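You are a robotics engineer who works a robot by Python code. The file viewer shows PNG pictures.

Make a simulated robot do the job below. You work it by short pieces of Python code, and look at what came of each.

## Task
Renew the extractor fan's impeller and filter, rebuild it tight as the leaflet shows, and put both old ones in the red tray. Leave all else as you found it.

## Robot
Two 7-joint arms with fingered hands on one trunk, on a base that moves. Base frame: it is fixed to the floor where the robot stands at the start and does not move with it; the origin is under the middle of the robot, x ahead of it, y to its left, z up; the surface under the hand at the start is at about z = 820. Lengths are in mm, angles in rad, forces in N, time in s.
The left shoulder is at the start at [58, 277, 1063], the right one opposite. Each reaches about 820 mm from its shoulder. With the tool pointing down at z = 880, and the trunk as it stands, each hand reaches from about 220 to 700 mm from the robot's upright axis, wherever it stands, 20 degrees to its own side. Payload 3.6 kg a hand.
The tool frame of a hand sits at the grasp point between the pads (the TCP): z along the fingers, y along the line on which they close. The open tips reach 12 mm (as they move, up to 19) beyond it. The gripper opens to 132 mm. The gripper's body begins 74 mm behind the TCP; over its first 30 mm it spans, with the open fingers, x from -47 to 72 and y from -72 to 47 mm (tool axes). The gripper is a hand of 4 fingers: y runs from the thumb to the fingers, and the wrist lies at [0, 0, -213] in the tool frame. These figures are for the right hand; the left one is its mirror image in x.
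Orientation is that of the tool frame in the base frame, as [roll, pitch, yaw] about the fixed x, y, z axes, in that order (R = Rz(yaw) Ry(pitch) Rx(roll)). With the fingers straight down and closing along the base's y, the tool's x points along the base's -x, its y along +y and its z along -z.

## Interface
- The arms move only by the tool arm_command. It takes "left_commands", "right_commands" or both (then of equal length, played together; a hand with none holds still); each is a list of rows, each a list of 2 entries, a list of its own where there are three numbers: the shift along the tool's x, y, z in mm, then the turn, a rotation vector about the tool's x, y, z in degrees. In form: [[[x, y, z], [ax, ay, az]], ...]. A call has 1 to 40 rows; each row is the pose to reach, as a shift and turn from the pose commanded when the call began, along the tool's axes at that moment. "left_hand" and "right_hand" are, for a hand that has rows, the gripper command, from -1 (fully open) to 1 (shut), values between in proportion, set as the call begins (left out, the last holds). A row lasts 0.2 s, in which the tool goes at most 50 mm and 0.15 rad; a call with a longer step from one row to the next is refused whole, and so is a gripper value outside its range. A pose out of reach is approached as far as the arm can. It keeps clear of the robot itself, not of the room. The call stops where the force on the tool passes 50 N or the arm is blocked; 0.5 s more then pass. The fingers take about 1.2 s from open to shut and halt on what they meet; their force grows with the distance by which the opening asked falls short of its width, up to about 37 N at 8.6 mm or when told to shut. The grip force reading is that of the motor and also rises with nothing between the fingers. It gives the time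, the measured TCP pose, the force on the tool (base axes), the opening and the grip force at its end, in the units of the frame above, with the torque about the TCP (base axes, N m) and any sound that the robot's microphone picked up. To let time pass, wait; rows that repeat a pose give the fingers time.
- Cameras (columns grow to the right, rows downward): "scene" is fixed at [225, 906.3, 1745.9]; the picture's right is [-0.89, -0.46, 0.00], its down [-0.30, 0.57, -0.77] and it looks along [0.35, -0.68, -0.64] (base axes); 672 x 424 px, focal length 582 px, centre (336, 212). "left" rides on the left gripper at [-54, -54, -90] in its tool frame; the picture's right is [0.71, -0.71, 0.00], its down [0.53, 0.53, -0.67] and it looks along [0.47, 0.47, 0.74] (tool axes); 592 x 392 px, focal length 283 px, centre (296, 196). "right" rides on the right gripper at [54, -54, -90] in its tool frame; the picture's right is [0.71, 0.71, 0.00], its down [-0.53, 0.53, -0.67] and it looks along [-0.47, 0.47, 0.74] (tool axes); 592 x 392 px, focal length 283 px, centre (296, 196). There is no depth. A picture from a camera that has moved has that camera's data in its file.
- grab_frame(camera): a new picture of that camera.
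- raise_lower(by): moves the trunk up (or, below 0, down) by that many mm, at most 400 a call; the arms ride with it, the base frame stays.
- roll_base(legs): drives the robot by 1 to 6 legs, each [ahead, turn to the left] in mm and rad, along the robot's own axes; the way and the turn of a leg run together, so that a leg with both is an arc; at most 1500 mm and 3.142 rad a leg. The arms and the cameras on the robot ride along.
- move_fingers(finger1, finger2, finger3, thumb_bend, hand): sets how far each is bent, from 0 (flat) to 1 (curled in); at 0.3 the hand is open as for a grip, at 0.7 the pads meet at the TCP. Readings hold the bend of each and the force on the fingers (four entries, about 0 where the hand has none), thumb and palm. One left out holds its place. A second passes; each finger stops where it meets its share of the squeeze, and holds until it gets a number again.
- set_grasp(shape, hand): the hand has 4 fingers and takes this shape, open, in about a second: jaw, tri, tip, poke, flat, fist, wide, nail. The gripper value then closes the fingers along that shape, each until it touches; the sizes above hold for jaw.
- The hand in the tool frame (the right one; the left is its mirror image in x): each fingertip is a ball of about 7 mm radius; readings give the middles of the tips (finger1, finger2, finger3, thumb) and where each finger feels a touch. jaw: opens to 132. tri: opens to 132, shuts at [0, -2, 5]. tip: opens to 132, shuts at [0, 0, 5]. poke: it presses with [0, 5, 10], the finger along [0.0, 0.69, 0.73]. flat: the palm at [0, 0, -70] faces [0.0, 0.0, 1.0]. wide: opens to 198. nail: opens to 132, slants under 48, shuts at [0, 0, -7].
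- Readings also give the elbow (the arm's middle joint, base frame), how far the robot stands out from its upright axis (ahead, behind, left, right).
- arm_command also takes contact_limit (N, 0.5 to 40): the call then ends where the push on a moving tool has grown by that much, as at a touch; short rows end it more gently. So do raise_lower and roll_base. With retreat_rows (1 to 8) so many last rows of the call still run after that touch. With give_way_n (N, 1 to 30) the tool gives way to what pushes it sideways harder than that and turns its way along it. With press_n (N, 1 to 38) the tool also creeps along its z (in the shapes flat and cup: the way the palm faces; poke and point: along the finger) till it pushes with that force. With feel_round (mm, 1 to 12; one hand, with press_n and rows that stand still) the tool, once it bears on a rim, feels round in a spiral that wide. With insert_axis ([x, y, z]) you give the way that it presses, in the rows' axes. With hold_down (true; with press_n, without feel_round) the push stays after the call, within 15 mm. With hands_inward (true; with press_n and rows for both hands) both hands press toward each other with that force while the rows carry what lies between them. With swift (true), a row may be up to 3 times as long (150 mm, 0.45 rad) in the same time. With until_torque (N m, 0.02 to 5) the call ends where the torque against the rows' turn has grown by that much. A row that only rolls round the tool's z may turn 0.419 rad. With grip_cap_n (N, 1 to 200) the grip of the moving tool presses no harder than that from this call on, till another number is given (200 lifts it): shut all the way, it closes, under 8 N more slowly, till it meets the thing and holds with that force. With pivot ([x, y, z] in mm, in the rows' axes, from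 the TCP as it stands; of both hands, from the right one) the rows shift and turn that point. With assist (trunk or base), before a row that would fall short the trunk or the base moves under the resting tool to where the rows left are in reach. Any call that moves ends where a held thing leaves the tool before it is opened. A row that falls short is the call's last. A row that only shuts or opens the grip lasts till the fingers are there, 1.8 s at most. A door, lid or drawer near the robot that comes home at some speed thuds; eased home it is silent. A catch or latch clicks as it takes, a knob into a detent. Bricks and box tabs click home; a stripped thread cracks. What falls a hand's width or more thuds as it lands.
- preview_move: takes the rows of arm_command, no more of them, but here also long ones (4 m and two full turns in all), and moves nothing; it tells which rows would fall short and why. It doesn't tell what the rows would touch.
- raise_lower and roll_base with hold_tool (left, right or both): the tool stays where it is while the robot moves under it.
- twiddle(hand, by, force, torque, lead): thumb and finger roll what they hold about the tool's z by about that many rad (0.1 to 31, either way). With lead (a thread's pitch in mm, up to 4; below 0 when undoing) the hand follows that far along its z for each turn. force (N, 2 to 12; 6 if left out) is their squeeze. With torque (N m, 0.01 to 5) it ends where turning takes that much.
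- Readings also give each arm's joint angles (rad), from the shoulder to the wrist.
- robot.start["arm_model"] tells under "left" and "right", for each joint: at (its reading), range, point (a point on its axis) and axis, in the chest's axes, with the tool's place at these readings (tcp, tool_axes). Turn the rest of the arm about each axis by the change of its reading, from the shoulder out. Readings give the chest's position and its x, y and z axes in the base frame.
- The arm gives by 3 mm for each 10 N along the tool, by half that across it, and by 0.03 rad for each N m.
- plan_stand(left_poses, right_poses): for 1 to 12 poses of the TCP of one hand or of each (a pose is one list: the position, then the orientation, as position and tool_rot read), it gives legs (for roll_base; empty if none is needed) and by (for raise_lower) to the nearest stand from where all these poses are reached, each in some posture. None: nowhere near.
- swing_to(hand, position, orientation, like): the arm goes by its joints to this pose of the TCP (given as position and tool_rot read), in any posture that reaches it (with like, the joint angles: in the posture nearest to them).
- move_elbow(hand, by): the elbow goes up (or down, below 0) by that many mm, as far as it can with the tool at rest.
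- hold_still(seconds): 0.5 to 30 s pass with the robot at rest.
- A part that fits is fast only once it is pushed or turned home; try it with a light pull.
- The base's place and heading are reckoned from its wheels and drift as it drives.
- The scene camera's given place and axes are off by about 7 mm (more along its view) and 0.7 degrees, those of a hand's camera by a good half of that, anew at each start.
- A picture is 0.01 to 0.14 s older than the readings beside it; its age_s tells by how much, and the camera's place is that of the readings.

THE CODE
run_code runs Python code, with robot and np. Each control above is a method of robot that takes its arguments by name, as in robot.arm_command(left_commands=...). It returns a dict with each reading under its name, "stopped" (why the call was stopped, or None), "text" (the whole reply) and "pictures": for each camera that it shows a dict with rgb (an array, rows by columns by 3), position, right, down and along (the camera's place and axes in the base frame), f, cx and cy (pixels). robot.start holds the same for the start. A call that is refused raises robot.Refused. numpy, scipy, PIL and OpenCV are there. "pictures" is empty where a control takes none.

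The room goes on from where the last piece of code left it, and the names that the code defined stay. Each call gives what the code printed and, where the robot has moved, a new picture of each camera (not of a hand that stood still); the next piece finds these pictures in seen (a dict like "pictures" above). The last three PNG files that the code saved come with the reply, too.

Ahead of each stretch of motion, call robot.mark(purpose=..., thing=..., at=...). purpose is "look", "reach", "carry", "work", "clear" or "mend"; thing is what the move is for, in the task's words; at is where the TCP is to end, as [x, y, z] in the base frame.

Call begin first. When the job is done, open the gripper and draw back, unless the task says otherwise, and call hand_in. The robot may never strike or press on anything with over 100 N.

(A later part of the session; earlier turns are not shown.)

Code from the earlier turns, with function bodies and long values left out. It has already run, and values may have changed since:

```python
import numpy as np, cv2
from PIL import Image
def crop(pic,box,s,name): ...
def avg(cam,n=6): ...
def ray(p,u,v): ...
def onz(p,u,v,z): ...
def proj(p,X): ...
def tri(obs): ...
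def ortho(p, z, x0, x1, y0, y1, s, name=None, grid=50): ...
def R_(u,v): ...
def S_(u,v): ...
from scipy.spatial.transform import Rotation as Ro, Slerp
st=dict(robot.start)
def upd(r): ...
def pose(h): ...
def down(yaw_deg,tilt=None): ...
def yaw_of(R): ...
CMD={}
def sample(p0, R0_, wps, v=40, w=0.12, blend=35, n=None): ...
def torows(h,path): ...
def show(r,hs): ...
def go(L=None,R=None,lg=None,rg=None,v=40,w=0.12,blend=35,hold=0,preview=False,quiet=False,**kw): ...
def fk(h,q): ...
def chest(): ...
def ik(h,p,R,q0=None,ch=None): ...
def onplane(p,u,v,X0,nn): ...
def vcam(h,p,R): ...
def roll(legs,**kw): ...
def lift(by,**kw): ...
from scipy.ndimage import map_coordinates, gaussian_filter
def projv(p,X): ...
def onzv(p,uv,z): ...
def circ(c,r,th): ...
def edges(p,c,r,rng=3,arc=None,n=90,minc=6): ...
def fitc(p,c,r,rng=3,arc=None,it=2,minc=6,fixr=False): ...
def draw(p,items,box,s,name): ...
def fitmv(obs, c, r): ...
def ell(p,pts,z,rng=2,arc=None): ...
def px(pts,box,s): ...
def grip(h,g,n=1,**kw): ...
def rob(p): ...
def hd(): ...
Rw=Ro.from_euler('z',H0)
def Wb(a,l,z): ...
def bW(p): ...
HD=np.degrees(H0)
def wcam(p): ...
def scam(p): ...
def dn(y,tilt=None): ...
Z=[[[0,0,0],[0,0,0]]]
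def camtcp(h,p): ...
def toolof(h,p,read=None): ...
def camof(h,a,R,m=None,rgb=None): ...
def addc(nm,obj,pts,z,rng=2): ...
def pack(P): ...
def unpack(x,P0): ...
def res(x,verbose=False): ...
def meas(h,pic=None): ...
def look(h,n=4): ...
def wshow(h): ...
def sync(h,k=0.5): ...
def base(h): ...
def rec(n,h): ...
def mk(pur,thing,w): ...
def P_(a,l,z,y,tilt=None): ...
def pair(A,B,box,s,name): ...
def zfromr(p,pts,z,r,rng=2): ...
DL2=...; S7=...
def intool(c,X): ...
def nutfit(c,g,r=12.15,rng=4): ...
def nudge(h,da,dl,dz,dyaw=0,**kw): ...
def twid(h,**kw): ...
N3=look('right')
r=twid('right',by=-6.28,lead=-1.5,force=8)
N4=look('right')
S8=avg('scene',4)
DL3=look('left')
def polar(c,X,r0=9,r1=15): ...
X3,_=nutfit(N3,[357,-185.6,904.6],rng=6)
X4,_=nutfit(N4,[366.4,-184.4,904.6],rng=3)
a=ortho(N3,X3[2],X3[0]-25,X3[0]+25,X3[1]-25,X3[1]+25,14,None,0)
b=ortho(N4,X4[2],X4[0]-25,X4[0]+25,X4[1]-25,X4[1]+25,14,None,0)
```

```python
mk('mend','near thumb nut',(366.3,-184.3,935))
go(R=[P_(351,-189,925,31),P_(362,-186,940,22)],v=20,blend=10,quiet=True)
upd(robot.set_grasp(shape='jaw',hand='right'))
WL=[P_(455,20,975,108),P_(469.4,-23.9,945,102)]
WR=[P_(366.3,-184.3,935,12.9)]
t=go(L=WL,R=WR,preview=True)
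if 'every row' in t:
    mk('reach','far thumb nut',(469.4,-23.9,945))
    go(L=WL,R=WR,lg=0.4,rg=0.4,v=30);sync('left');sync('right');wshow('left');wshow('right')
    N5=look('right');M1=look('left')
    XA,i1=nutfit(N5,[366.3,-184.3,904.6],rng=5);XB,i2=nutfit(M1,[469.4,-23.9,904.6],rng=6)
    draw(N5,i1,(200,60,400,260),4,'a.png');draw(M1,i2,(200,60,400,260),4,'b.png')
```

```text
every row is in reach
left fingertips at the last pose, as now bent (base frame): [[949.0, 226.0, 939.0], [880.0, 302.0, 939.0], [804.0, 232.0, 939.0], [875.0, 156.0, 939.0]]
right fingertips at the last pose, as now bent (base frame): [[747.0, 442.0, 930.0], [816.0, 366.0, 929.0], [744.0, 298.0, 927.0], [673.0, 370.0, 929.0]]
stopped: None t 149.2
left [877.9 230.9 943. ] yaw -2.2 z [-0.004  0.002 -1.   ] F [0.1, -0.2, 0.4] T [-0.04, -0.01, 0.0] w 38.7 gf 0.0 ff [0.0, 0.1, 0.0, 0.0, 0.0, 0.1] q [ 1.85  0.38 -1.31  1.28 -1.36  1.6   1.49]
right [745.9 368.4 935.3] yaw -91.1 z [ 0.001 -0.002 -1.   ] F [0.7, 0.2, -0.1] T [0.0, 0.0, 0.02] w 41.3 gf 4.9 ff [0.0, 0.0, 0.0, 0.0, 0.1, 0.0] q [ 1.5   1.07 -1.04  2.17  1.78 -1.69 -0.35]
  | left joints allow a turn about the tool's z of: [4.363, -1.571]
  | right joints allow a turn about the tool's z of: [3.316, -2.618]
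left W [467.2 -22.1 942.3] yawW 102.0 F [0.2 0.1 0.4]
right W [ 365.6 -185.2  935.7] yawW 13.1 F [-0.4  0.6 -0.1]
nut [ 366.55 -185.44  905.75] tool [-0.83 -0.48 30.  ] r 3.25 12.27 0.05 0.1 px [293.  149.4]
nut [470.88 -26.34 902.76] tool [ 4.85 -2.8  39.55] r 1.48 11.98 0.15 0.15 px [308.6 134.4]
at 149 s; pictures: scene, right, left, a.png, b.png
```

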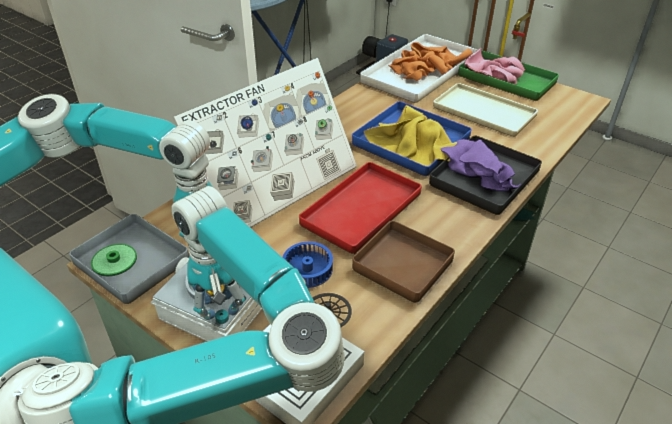

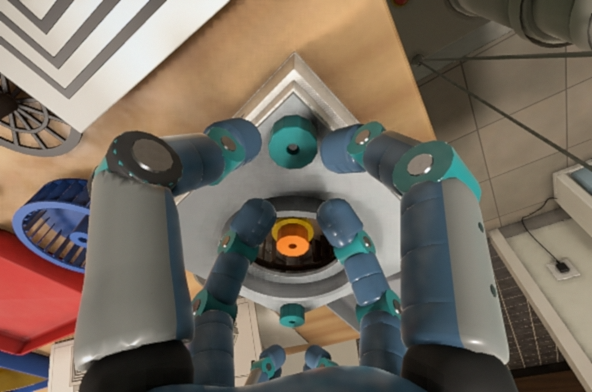

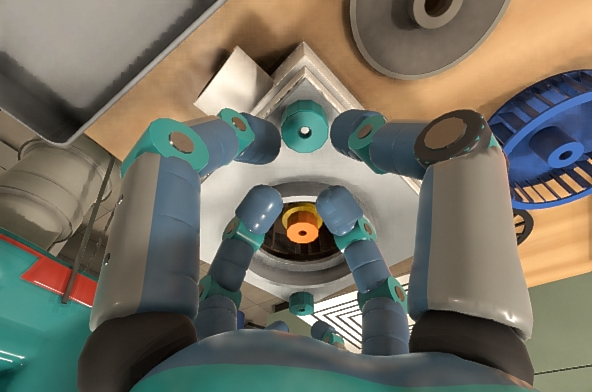

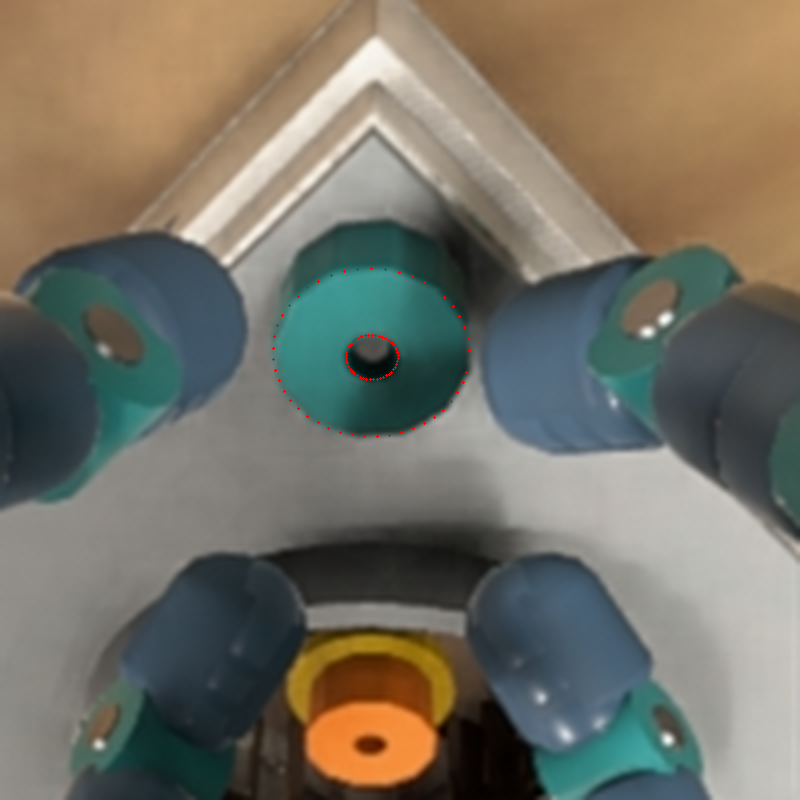

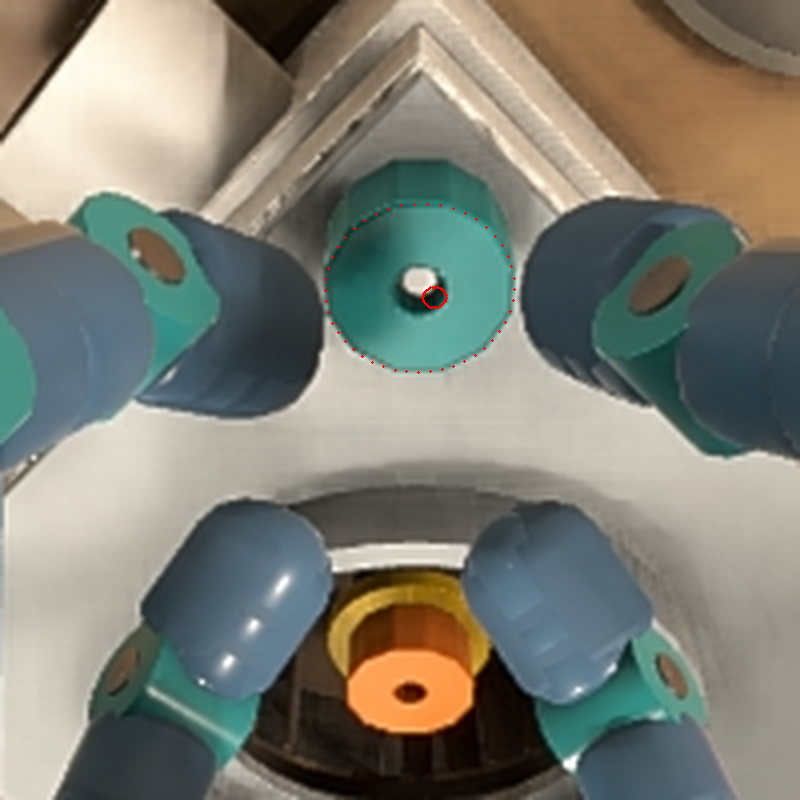

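```python
def nutfit(c,g,r=12.15,rng=4,arc=None,pr=True):
    c1,r1,E1,m1=fitc(c,g,r,rng=rng,it=3,arc=arc)
    o=c['position']; X=o+(c1-o)*r/r1
    if pr: print('nut',c1.round(2),'r %.2f res %.2f'%(r1,m1),'| by size',X.round(2),'tool',intool(c,c1).round(2),intool(c,X).round(2),'px',proj(c,X).round(1))
    return c1,X,[(c1,r1)]
a1,a2,_=nutfit(N5,[366.5,-185,905],rng=3);b1,b2,_=nutfit(M1,[470,-25,904],rng=3)
dA=(a1+a2)/2-N5['tcp'];dB=(b1+b2)/2-M1['tcp'];print(dA,dB)
def rel(h,d,yaw=None):
    p,R=base(h); return (p+Rw.apply(d),R if yaw is None else dn(yaw))
mk('reach','thumb nuts',(366.4,-185,906))
go(L=[rel('left',[dB[0],dB[1],-15]),rel('left',dB+[0,0,1.5])],R=[rel('right',[dA[0],dA[1],-10]),rel('right',dA+[0,0,1.5])],v=12,blend=8)
wshow('left');wshow('right')
N6=look('right');M2=look('left')
nutfit(N6,[366.5,-185,905],rng=3);nutfit(M2,[470,-25,904],rng=3)
pair(N6,M2,(200,100,400,280),3.8,'a.png')
```

```text
nut [ 366.88 -185.12  905.  ] r 12.23 res 0.10 | by size [ 366.61 -185.53  905.77] tool [-1.23 -0.24 30.75] [-0.87 -0.58 29.98] px [292.8 149.4]
nut [469.92 -24.06 904.  ] r 12.07 res 0.17 | by size [469.67 -24.51 903.1 ] tool [ 2.42 -2.34 38.3 ] [ 2.8 -2.  39.2] px [304.8 133.2]
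[  1.17961036  -0.14795301 -30.36187417] [  2.64139311  -2.23344522 -38.74399201]
stopped: None t 150.6
left [874.4 226.4 907.1] yaw -2.2 z [-0.004 -0.    -1.   ] F [0.0, 0.1, 0.5] T [0.01, -0.03, 0.01] w 39.8 gf 0.0 ff [0.1, 0.1, 0.1, 0.1, 0.0, 0.0] q [ 1.8   0.35 -1.35  1.28 -1.4   1.54  1.5 ]
right [743.9 367.9 905.5] yaw -91.0 z [ 0.001 -0.004 -1.   ] F [0.3, -0.3, 0.1] T [0.02, 0.0, -0.02] w 38.9 gf 0.0 ff [0.0, 0.0, 0.0, 0.0, 0.0, 0.0] q [ 1.45  1.06 -1.07  2.19  1.7  -1.65 -0.35]
  | left joints allow a turn about the tool's z of: [4.363, -1.571]
  | right joints allow a turn about the tool's z of: [3.316, -2.618]
left W [471.1 -24.8 906.9] yawW 102.1 F [-0.1 -0.   0.5]
right W [ 366.7 -185.9  906.5] yawW 13.3 F [0.2 0.4 0.1]
nut [ 367.19 -185.56  905.  ] r 12.34 res 0.11 | by size [ 366.55 -186.56  906.41] tool [-0.53  0.24  1.52] [ 0.32 -0.58  0.11] px [294.2 186.9]
nut [471.21 -24.19 904.  ] r 11.99 res 0.13 | by size [470.71 -24.98 902.8 ] tool [-0.62 -0.2   2.93] [0.04 0.46 4.13] px [297.7 174.8]
at 151 s; pictures: scene, right, left, a.png
```

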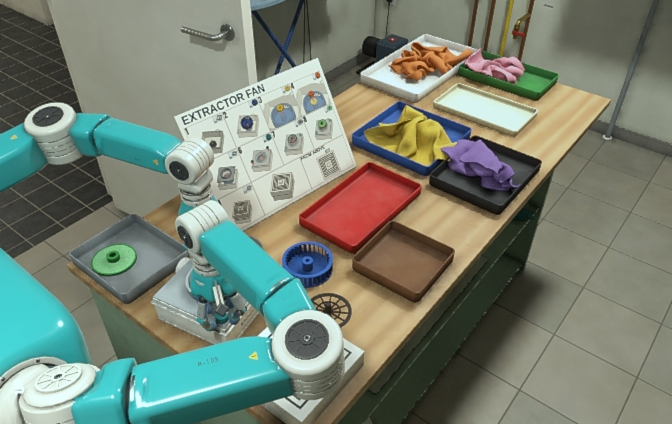

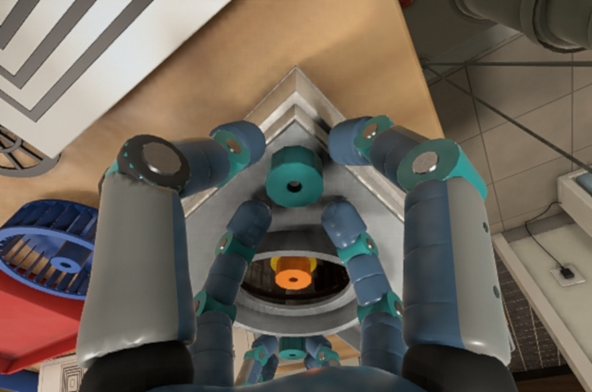

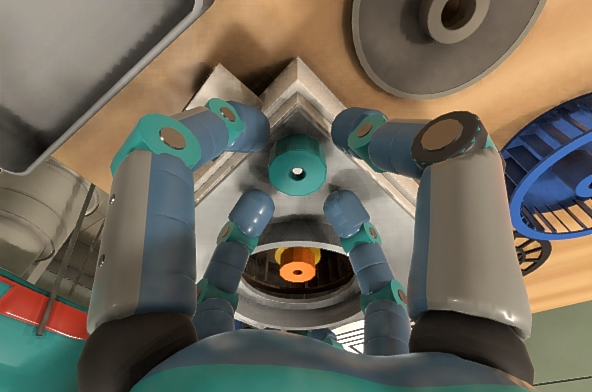

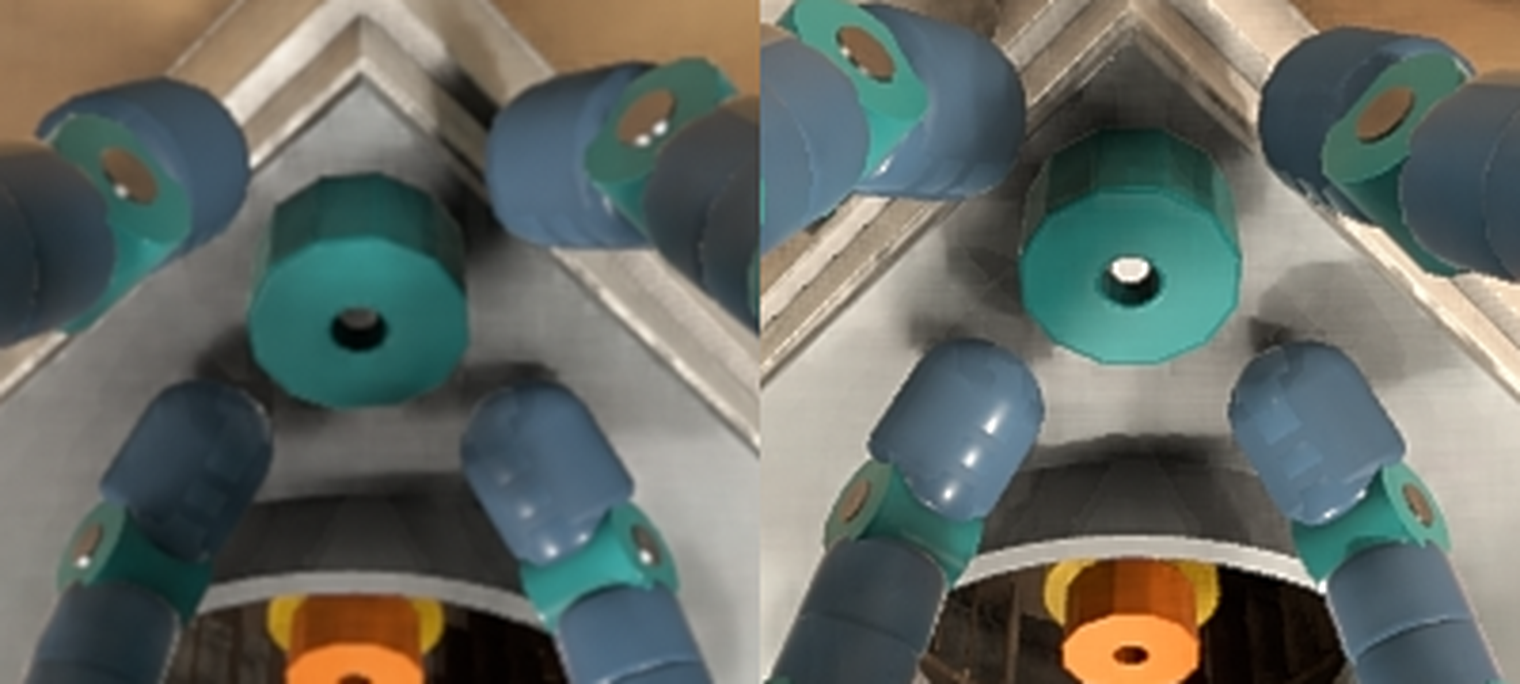

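```python
mk('work','near thumb nut',(366.7,-185.8,906.5))
go(L=[rel('left',[0,0,-1])],R=[rel('right',[0,0,0])],lg=1,rg=1,grip_cap_n=28,hold=5)
print(st['left_fingertips'],st['right_fingertips'])
N7=look('right');M3=look('left')
def cen(h): return np.array(st[h+'_fingertips']).mean(0)*[2,2,1] if False else np.array([(st[h+'_fingertips'][0][0]+st[h+'_fingertips'][2][0])/2,(st[h+'_fingertips'][1][1]+st[h+'_fingertips'][3][1])/2,0])
print(cen('left'),cen('right'))
def turn(h,deg,rise=0,step=20,piv=None,quiet=False,**kw):
    # deg>0: anticlockwise seen from above; rise in mm (up)
    p,R=base(h); n=max(1,int(np.ceil(abs(deg)/step)))
    fr=[0]+list(np.linspace(0,1,n+1)[1:]) if n<4 else list(np.cumsum([0,.5]+[1]*(n-1)+[.5])/n)
    c=p+R.apply(piv if piv is not None else [0,0,0]); path=[]
    for f in fr[1:]:
        Qz=Ro.from_rotvec(R.apply([0,0,-1])*np.radians(deg*f))
        path.append((c+Qz.apply(p-c)+[0,0,rise*f],Qz*R))
    rows=torows(h,path)
    for row,f in zip(rows,fr[1:]): row[1]=[0,0,float(-deg*f)]
    r=upd(robot.arm_command(**{h+'_commands':rows},**kw))
    CMD[h]=path[-1] if r.get('stopped') is None and not any(k in kw for k in('press_n','give_way_n')) else None
    if not quiet: show(r,[h]);wshow(h)
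    return r
r=turn('right',45,rise=0.1,step=6,until_torque=0.9)
print('left F',st['left_contact_force'],st['left_torque'],st['right_fingertips'])
N8=look('right');M4=look('left')
pair(N7,N8,(200,100,400,280),3.8,'a.png')
```

```text
stopped: None t 152.8
left [872.6 225.4 905.2] yaw -2.0 z [-0.001  0.004 -1.   ] F [-3.7, -2.3, -0.3] T [0.09, -0.07, -0.02] w 21.1 gf 27.9 ff [27.4, 27.0, 21.2, 0.0, 21.9, 0.1] q [ 1.8   0.35 -1.35  1.27 -1.4   1.54  1.49]
right [744.4 367.1 904.6] yaw -91.1 z [ 0.001 -0.002 -1.   ] F [0.1, 0.9, 1.0] T [0.0, 0.01, -0.01] w 19.9 gf 28.1 ff [25.9, 23.9, 24.6, 0.1, 26.2, 0.0] q [ 1.45  1.06 -1.07  2.19  1.7  -1.65 -0.35]
  | left joints allow a turn about the tool's z of: [4.363, -1.571]
  | right joints allow a turn about the tool's z of: [3.316, -2.618]
[[-17.3, -0.1, 5.3], [-1.0, 17.3, 4.8], [13.0, -0.3, 3.6], [0.1, -12.1, 2.4]] [[14.4, 0.3, 5.0], [-0.5, 14.2, 3.7], [-14.3, -0.7, 5.6], [0.2, -15.7, 3.8]]
[-2.15  2.6   0.  ] [ 0.05 -0.75  0.  ]
stopped: None t 155.1
right [744.2 367.4 904.9] yaw -46.0 z [ 0.002  0.006 -1.   ] F [-0.6, 2.2, -0.5] T [0.02, 0.03, -0.03] w 19.8 gf 27.7 ff [26.5, 24.4, 24.8, 0.1, 25.9, 0.0] q [ 1.43  1.05 -1.05  2.18  1.71 -1.67 -1.14]
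  | right joints allow a turn about the tool's z of: [4.189, -1.745]
right W [ 367.4 -185.8  906.2] yawW 58.2 F [-2.  -1.1 -0.5]
left F [-1.7, -1.9, -1.1] [0.04, -0.08, 0.03] [[14.4, 0.3, 5.0], [-0.5, 14.2, 3.7], [-14.3, -0.7, 5.6], [0.2, -15.7, 3.8]]
at 155 s; pictures: scene, right, left, a.png
```

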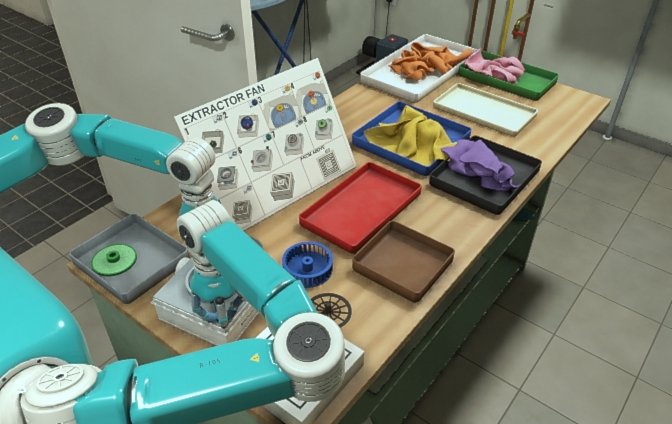

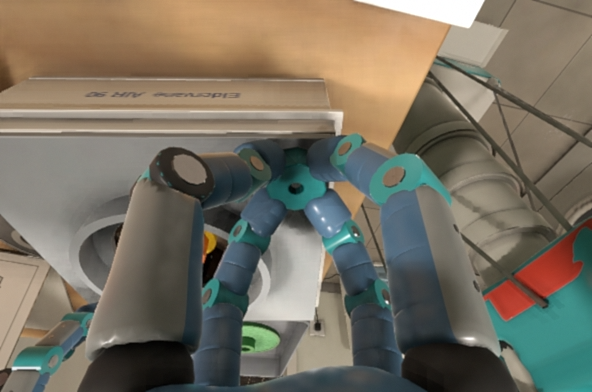

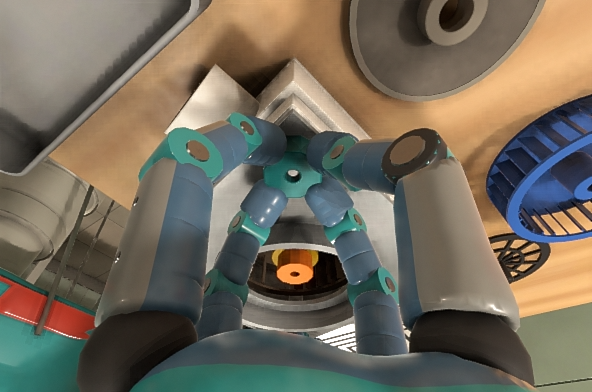

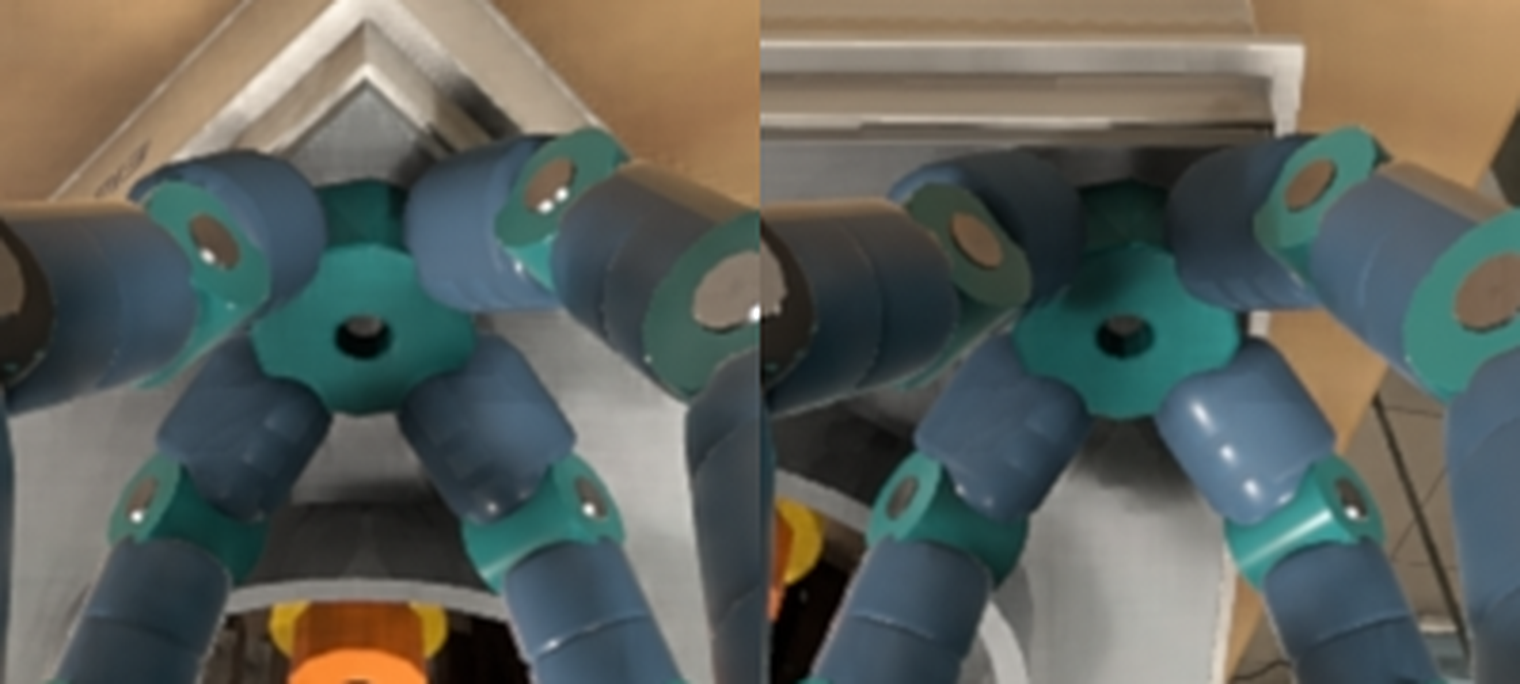

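```python
r=turn('right',92,rise=0.4,step=20,until_torque=0.5)
N9=look('right')
mk('work','far thumb nut',(471,-25,906))
r=turn('left',45,rise=0.1,step=6,until_torque=0.9,piv=cen('left')*0.8)
print('right F',st['right_contact_force'],st['left_fingertips'])
M5=look('left')
pair(N8,N9,(200,100,400,280),3.8,'a.png');pair(M4,M5,(200,100,400,280),3.8,'b.png')
```

```text
stopped: None t 156.8
right [742.9 368.1 904.9] yaw 45.7 z [-0.002 -0.003 -1.   ] F [-4.4, 6.1, -0.7] T [0.05, 0.04, -0.04] w 19.9 gf 27.9 ff [26.2, 26.0, 25.1, 0.0, 24.2, 0.1] q [ 1.39  1.03 -0.99  2.19  1.69 -1.72 -2.73]
  | right joints allow a turn about the tool's z of: [5.76, -0.175]
right W [ 367.6 -187.2  905.9] yawW 149.9 F [-4.8 -5.8 -0.7]
stopped: None t 159.1
left [876.1 224.  905.5] yaw 42.7 z [ 0. -0. -1.] F [1.8, -5.2, -0.2] T [0.0, 0.0, -0.04] w 19.8 gf 28.2 ff [29.8, 28.8, 19.6, 0.0, 20.9, 0.1] q [ 1.83  0.36 -1.39  1.28 -1.36  1.52  2.27]
  | left joints allow a turn about the tool's z of: [5.236, -0.698]
left W [473.1 -22.9 905.2] yawW 147.0 F [ 4.6  3.  -0.2]
right F [-4.9, 3.2, 0.5] [[-17.3, -0.1, 5.3], [-1.0, 17.3, 4.8], [13.0, -0.3, 3.6], [-0.4, -14.3, 3.7]]
at 159 s; pictures: scene, right, left, a.png, b.png
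```

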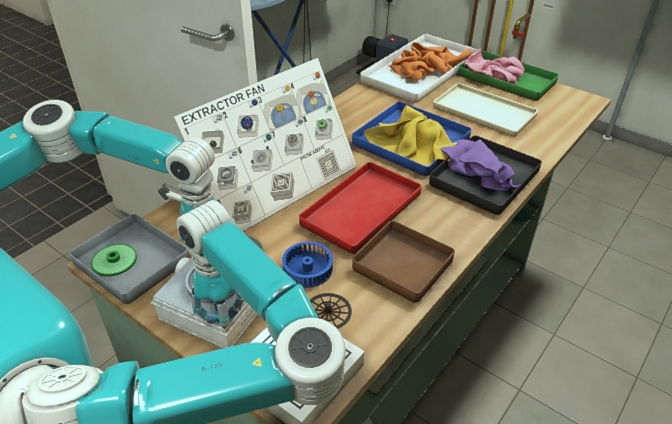

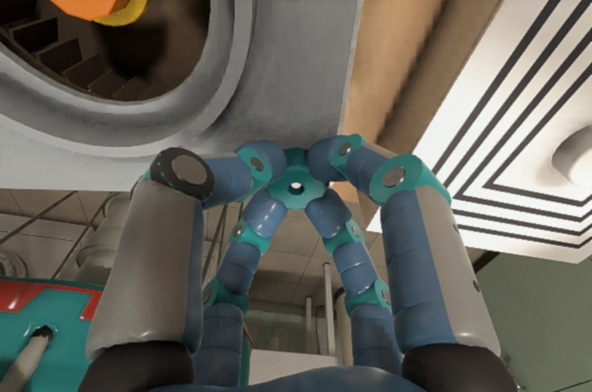

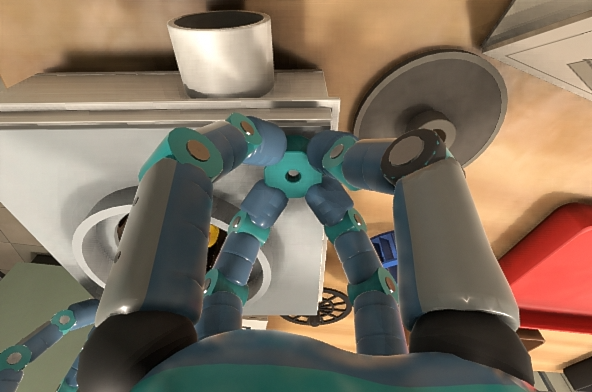

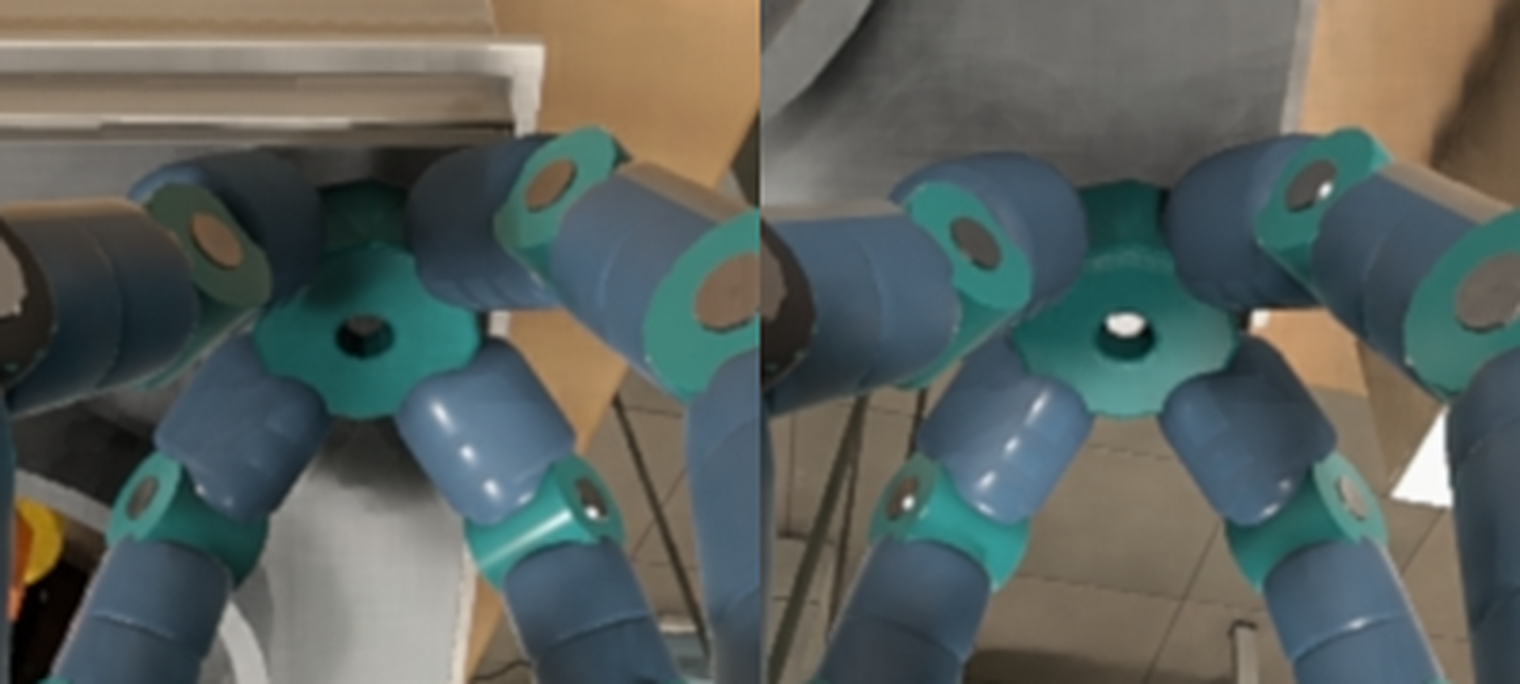

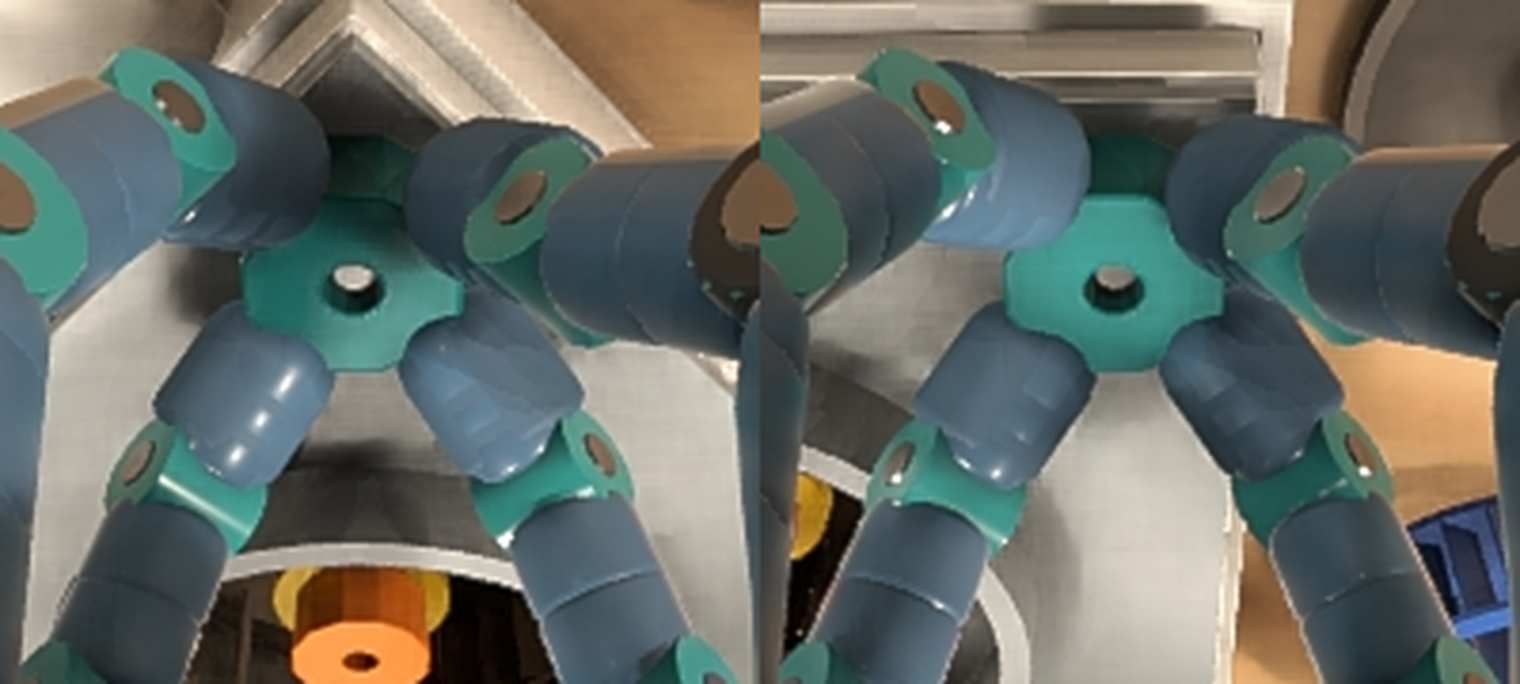

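```python
def yawW(h): return (yaw_of(base(h)[1])-HD+180)%360-180
def turnrows(h,deg,n,rise=0,piv=None,shift=None,pre=0):
    p,R=base(h)
    fr=list(np.linspace(0,1,n+1)[1:]) if n<4 else list(np.cumsum([.5]+[1]*(n-1)+[.5])/n)
    fr=[0]*pre+fr
    c=p+R.apply(piv if piv is not None else [0,0,0]); path=[]
    sh=Rw.apply(shift) if shift is not None else np.zeros(3)
    for f in fr:
        Qz=Ro.from_rotvec(R.apply([0,0,-1])*np.radians(deg*f))
        path.append((c+Qz.apply(p-c)+[0,0,rise*f]+sh*f,Qz*R))
    rows=torows(h,path)
    for row,f in zip(rows,fr): row[1]=[0,0,float(-deg*f)]
    return rows,path[-1]
def turn2(spec,step=22,pre=0,preview=False,quiet=False,**kw):
    n=max(1,int(np.ceil(max(abs(s['deg']) for s in spec.values())/step)))
    a={};end={}
    for h,s in spec.items(): a[h+'_commands'],end[h]=turnrows(h,n=n,pre=pre,**s)
    if preview:
        t=robot.preview_move(**a)['text'];print(t.split('\n')[0]);return t
    r=upd(robot.arm_command(**a,**kw))
    for h in spec: CMD[h]=end[h] if r.get('stopped') is None and not any(k in kw for k in('press_n','give_way_n')) else None
    if not quiet:
        print('stopped',r.get('stopped'),'t',r['t'],[l for l in r['text'].split('\n') if 'heard' in l or 'short' in l])
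        for h in spec: wshow(h);print('  T',st[h+'_torque'],'w',st[h+'_grip_width'],'q7',st[h+'_joint angles'][6],'cen',cen(h).round(1))
    return r
sp={'left':dict(deg=-292),'right':dict(deg=-296)}
t=turn2(sp,pre=1,preview=True)
if 'every row' in t:
    mk('work','thumb nuts',(367,-186,906))
    turn2(sp,pre=1,left_hand=0.45,right_hand=0.45)
    N10=look('right');M6=look('left')
    nutfit(N10,[367,-186,905.5],rng=4);nutfit(M6,[471,-24.5,904],rng=4)
    pair(N10,M6,(200,100,400,280),3.8,'a.png')
```

```text
every row is in reach
stopped None t 163.8 []
left W [471.1 -22.6 905.9] yawW -145.1 F [-0.9 -0.5  0. ]
  T [-0.03, -0.01, 0.01] w 36.4 q7 -2.805 cen [-0.1  0.   0. ]
right W [ 368.8 -185.5  906.8] yawW -146.0 F [0.2 0.8 0.3]
  T [-0.01, 0.01, 0.02] w 37.4 q7 2.409 cen [0.5 1.  0. ]
nut [ 369.17 -188.    905.5 ] r 12.10 res 0.10 | by size [ 369.11 -188.29  905.16] tool [-1.11  2.26  1.29] [-1.32  2.47  1.63] px [296.6 190.5]
nut [469.74 -21.71 904.  ] r 11.48 res 0.12 | by size [473.86 -22.36 898.64] tool [-0.64 -1.54  1.88] [2.34 1.34 7.26] px [300.  174.5]
at 164 s; pictures: scene, right, left, a.png
```

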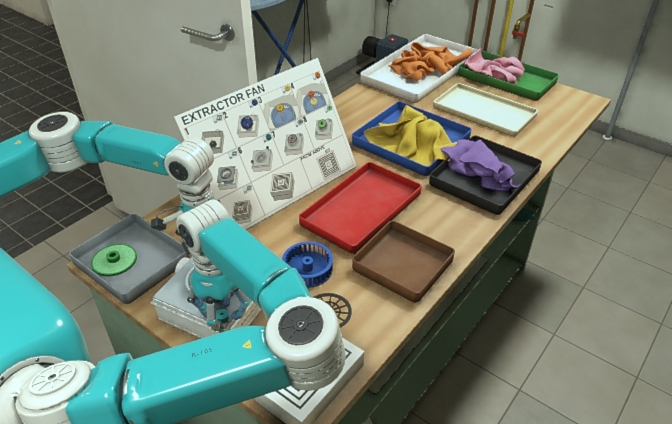

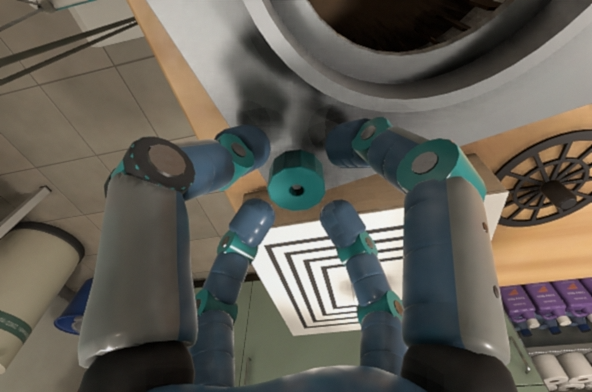

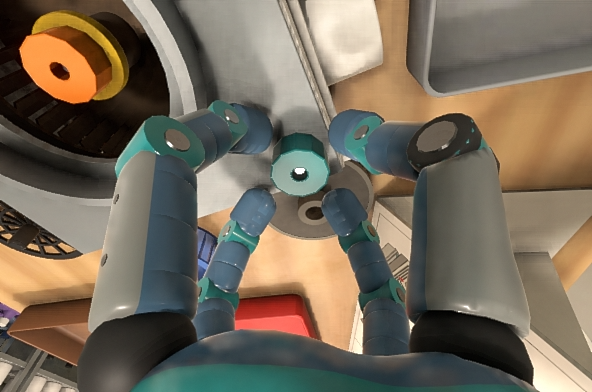

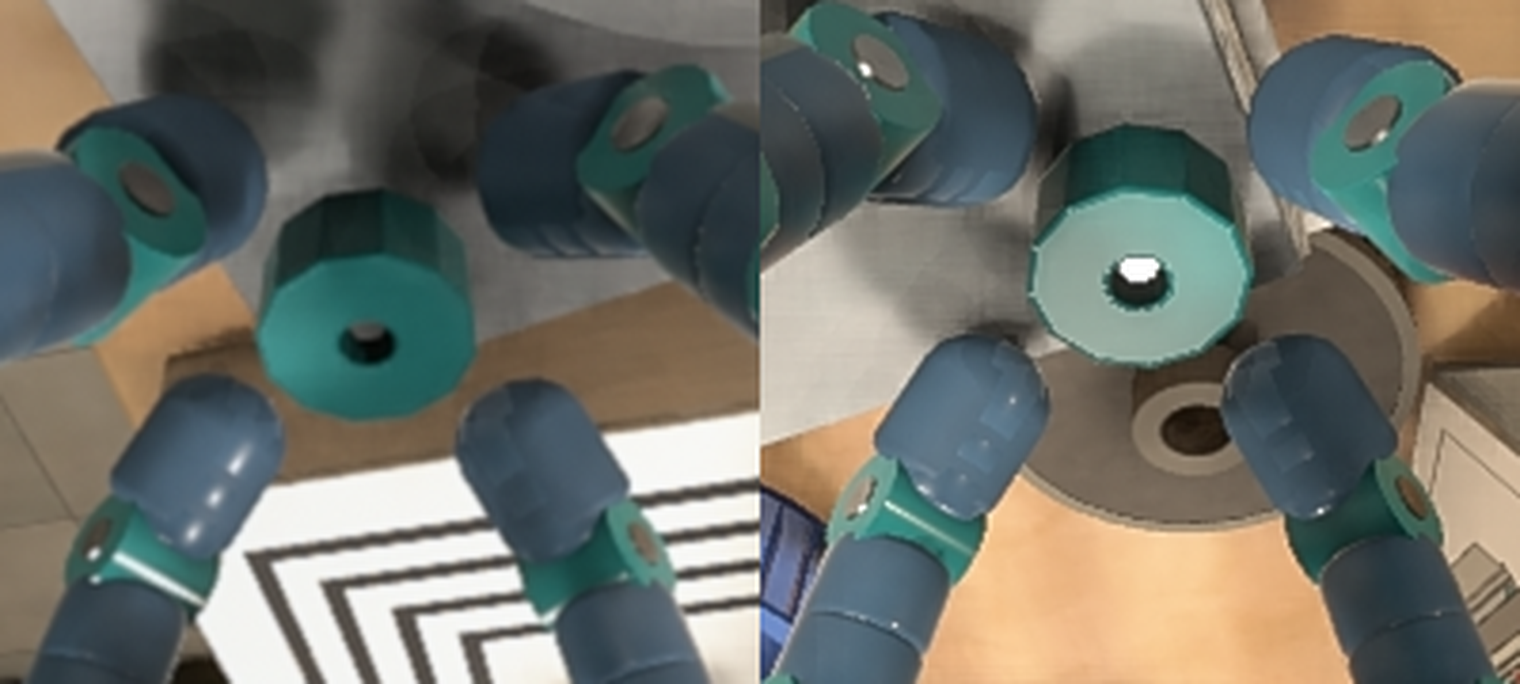

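```python
go(L=[rel('left',[-0.5,0.4,0])],R=[rel('right',[0.2,-2.0,0])],lg=1,rg=1,grip_cap_n=12,hold=2,quiet=True)
for h in('left','right'): wshow(h);print(cen(h),st[h+'_grip_width'],st[h+'_grip_force'])
N11=look('right');M7=look('left')
sp={'left':dict(deg=296,rise=1.25,piv=cen('left')*.8),'right':dict(deg=296,rise=1.25,piv=cen('right')*.8)}
turn2(sp)
N12=look('right');M8=look('left')
pair(N11,N12,(200,100,400,280),3.8,'a.png');pair(M7,M8,(200,100,400,280),3.8,'b.png')
```

```text
left W [470.8 -22.5 905. ] yawW -144.9 F [-1.6 -0.8  0.2]
[-0.3  0.1  0. ] 18.8 7.9
right W [ 368.5 -186.9  906.3] yawW -145.9 F [-1.1  0.7  0. ]
[-0.1 -0.1  0. ] 21.6 8.1
stopped None t 168.6 []
left W [470.7 -22.5 906.3] yawW 151.0 F [-1.4 -1.9 -0.9]
  T [0.07, -0.08, -0.04] w 17.9 q7 2.342 cen [-0.2  0.8  0. ]
right W [ 368.  -186.5  908.6] yawW 149.9 F [ 1.4  1.5 -2. ]
  T [0.01, 0.0, -0.02] w 20.4 q7 -2.731 cen [-0.1 -0.1  0. ]
at 169 s; pictures: scene, right, left, a.png, b.png
```

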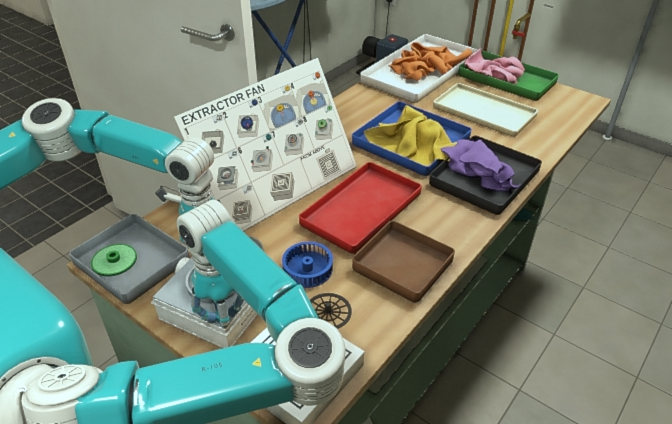

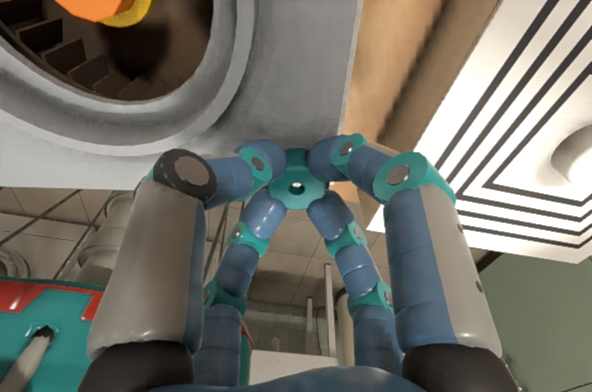

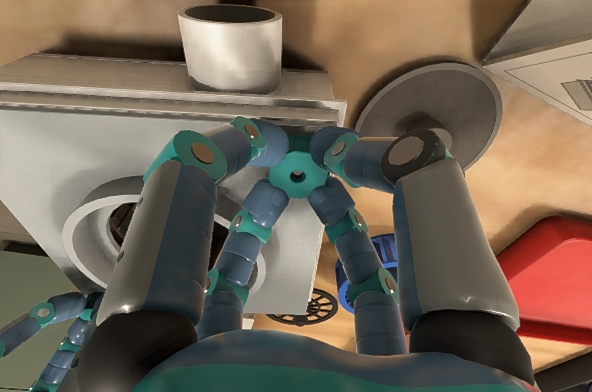

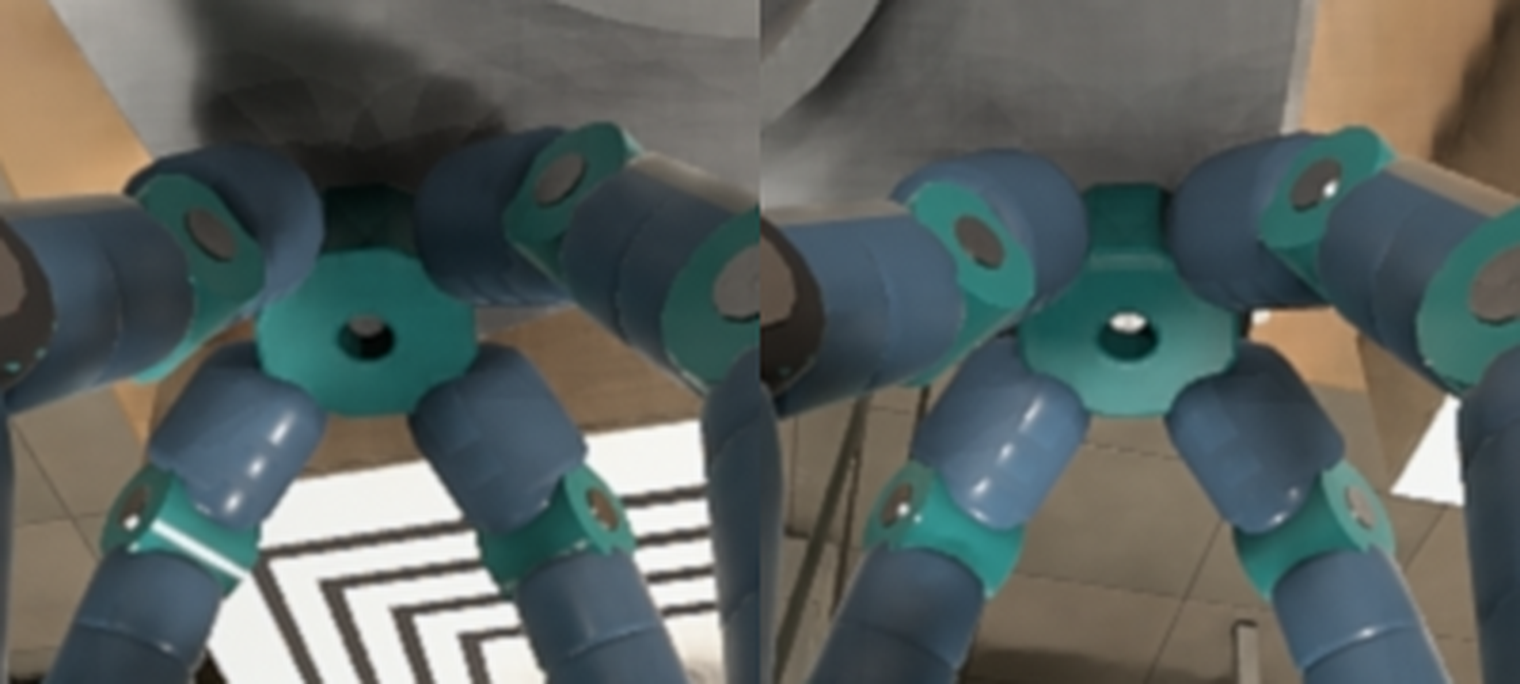

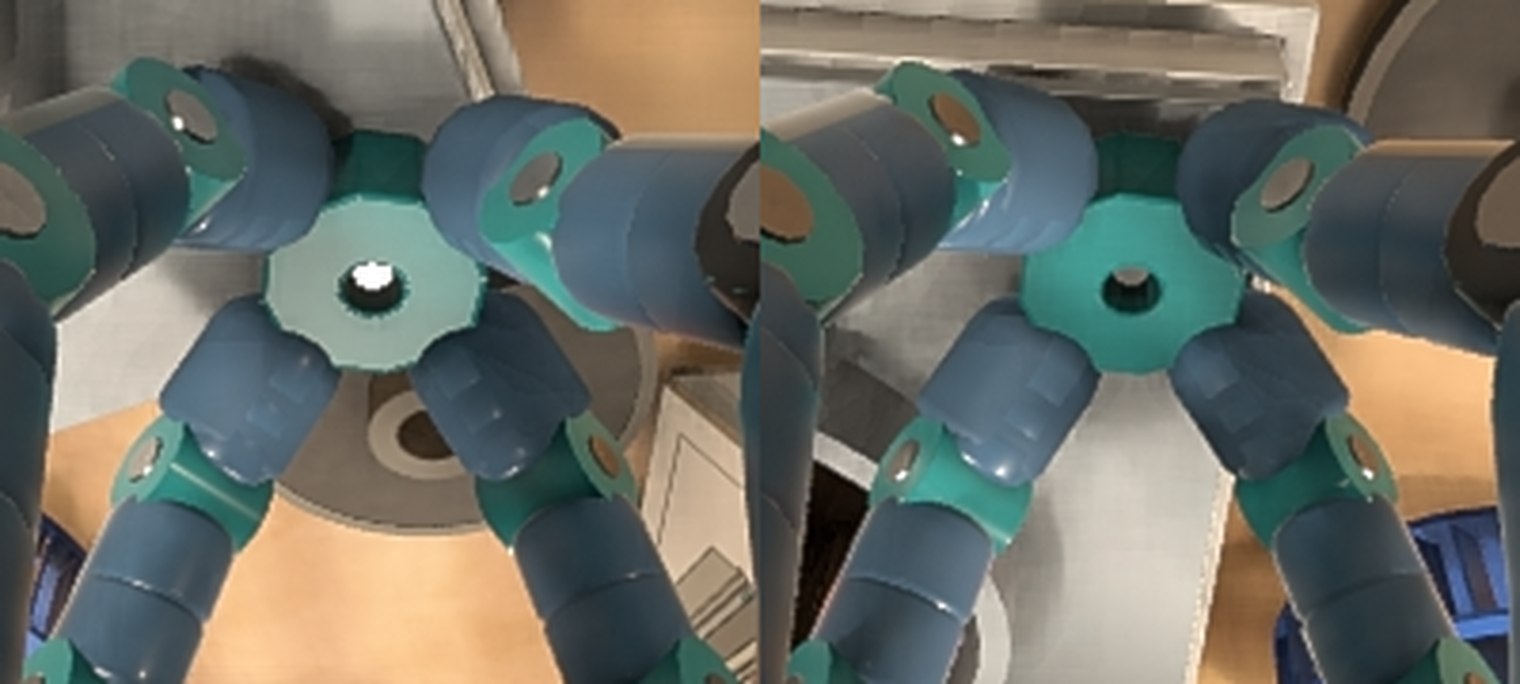

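```python
TOT={'right':440,'left':341}
def mforce(h): return Rw.inv().apply(st.get(h+'_mean force',st[h+'_contact_force']))
def stroke(hs,deg,rise,back,cap=12,openv=0.45):
    # wind back open (centring on the last grip), close, turn
    sh={}
    for h in hs:
        p,R=base(h); d=Rw.inv().apply(R.apply(cen(h)))*0.7; F=mforce(h)
        sh[h]=np.array([d[0]+0.12*F[0],d[1]+0.12*F[1],back])
    turn2({h:dict(deg=-deg,shift=sh[h]) for h in hs},pre=1,quiet=True,**{h+'_hand':openv for h in hs})
    r=upd(robot.arm_command(grip_cap_n=cap,**{h+'_commands':Z for h in hs},**{h+'_hand':1 for h in hs}))
    a={};end={}
    for h in hs:
        rows,end[h]=turnrows(h,deg,int(np.ceil(abs(deg)/22)),rise=rise,piv=cen(h)*.8); a[h+'_commands']=rows+[rows[-1]]*2
    r=upd(robot.arm_command(**a))
    for h in hs:
        CMD[h]=end[h] if r.get('stopped') is None else None; TOT[h]+=deg
        print(h,'tot',TOT[h],'z',round(bW(meas(h)[0])[2],1),'xy',bW(meas(h)[0])[:2].round(1),'F',mforce(h).round(1),'Tz',st[h+'_torque'][2],'w',st[h+'_grip_width'],'cen',cen(h).round(1))
    print(r.get('stopped'),[l for l in r['text'].split('\n') if 'heard' in l]);return r
for k in range(2):
    r=stroke(['left','right'],296,1.6,-0.5 if k==0 else -0.8)
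    if r.get('stopped') or min(-mforce('left')[2],-mforce('right')[2])<0.8: break
N13=look('right');M9=look('left')
pair(N13,M9,(200,100,400,280),3.8,'a.png')
```

```text
left tot 637 z 908.0 xy [471.6 -24.1] F [-0.9  2.  -4.2] Tz -0.01 w 18.7 cen [-0.3  0.8  0. ]
right tot 736 z 908.9 xy [ 367.8 -187.5] F [-1.2  1.6  1.1] Tz 0.0 w 17.9 cen [-0.8  0.1  0. ]
None []
at 178 s; pictures: scene, a.png
```

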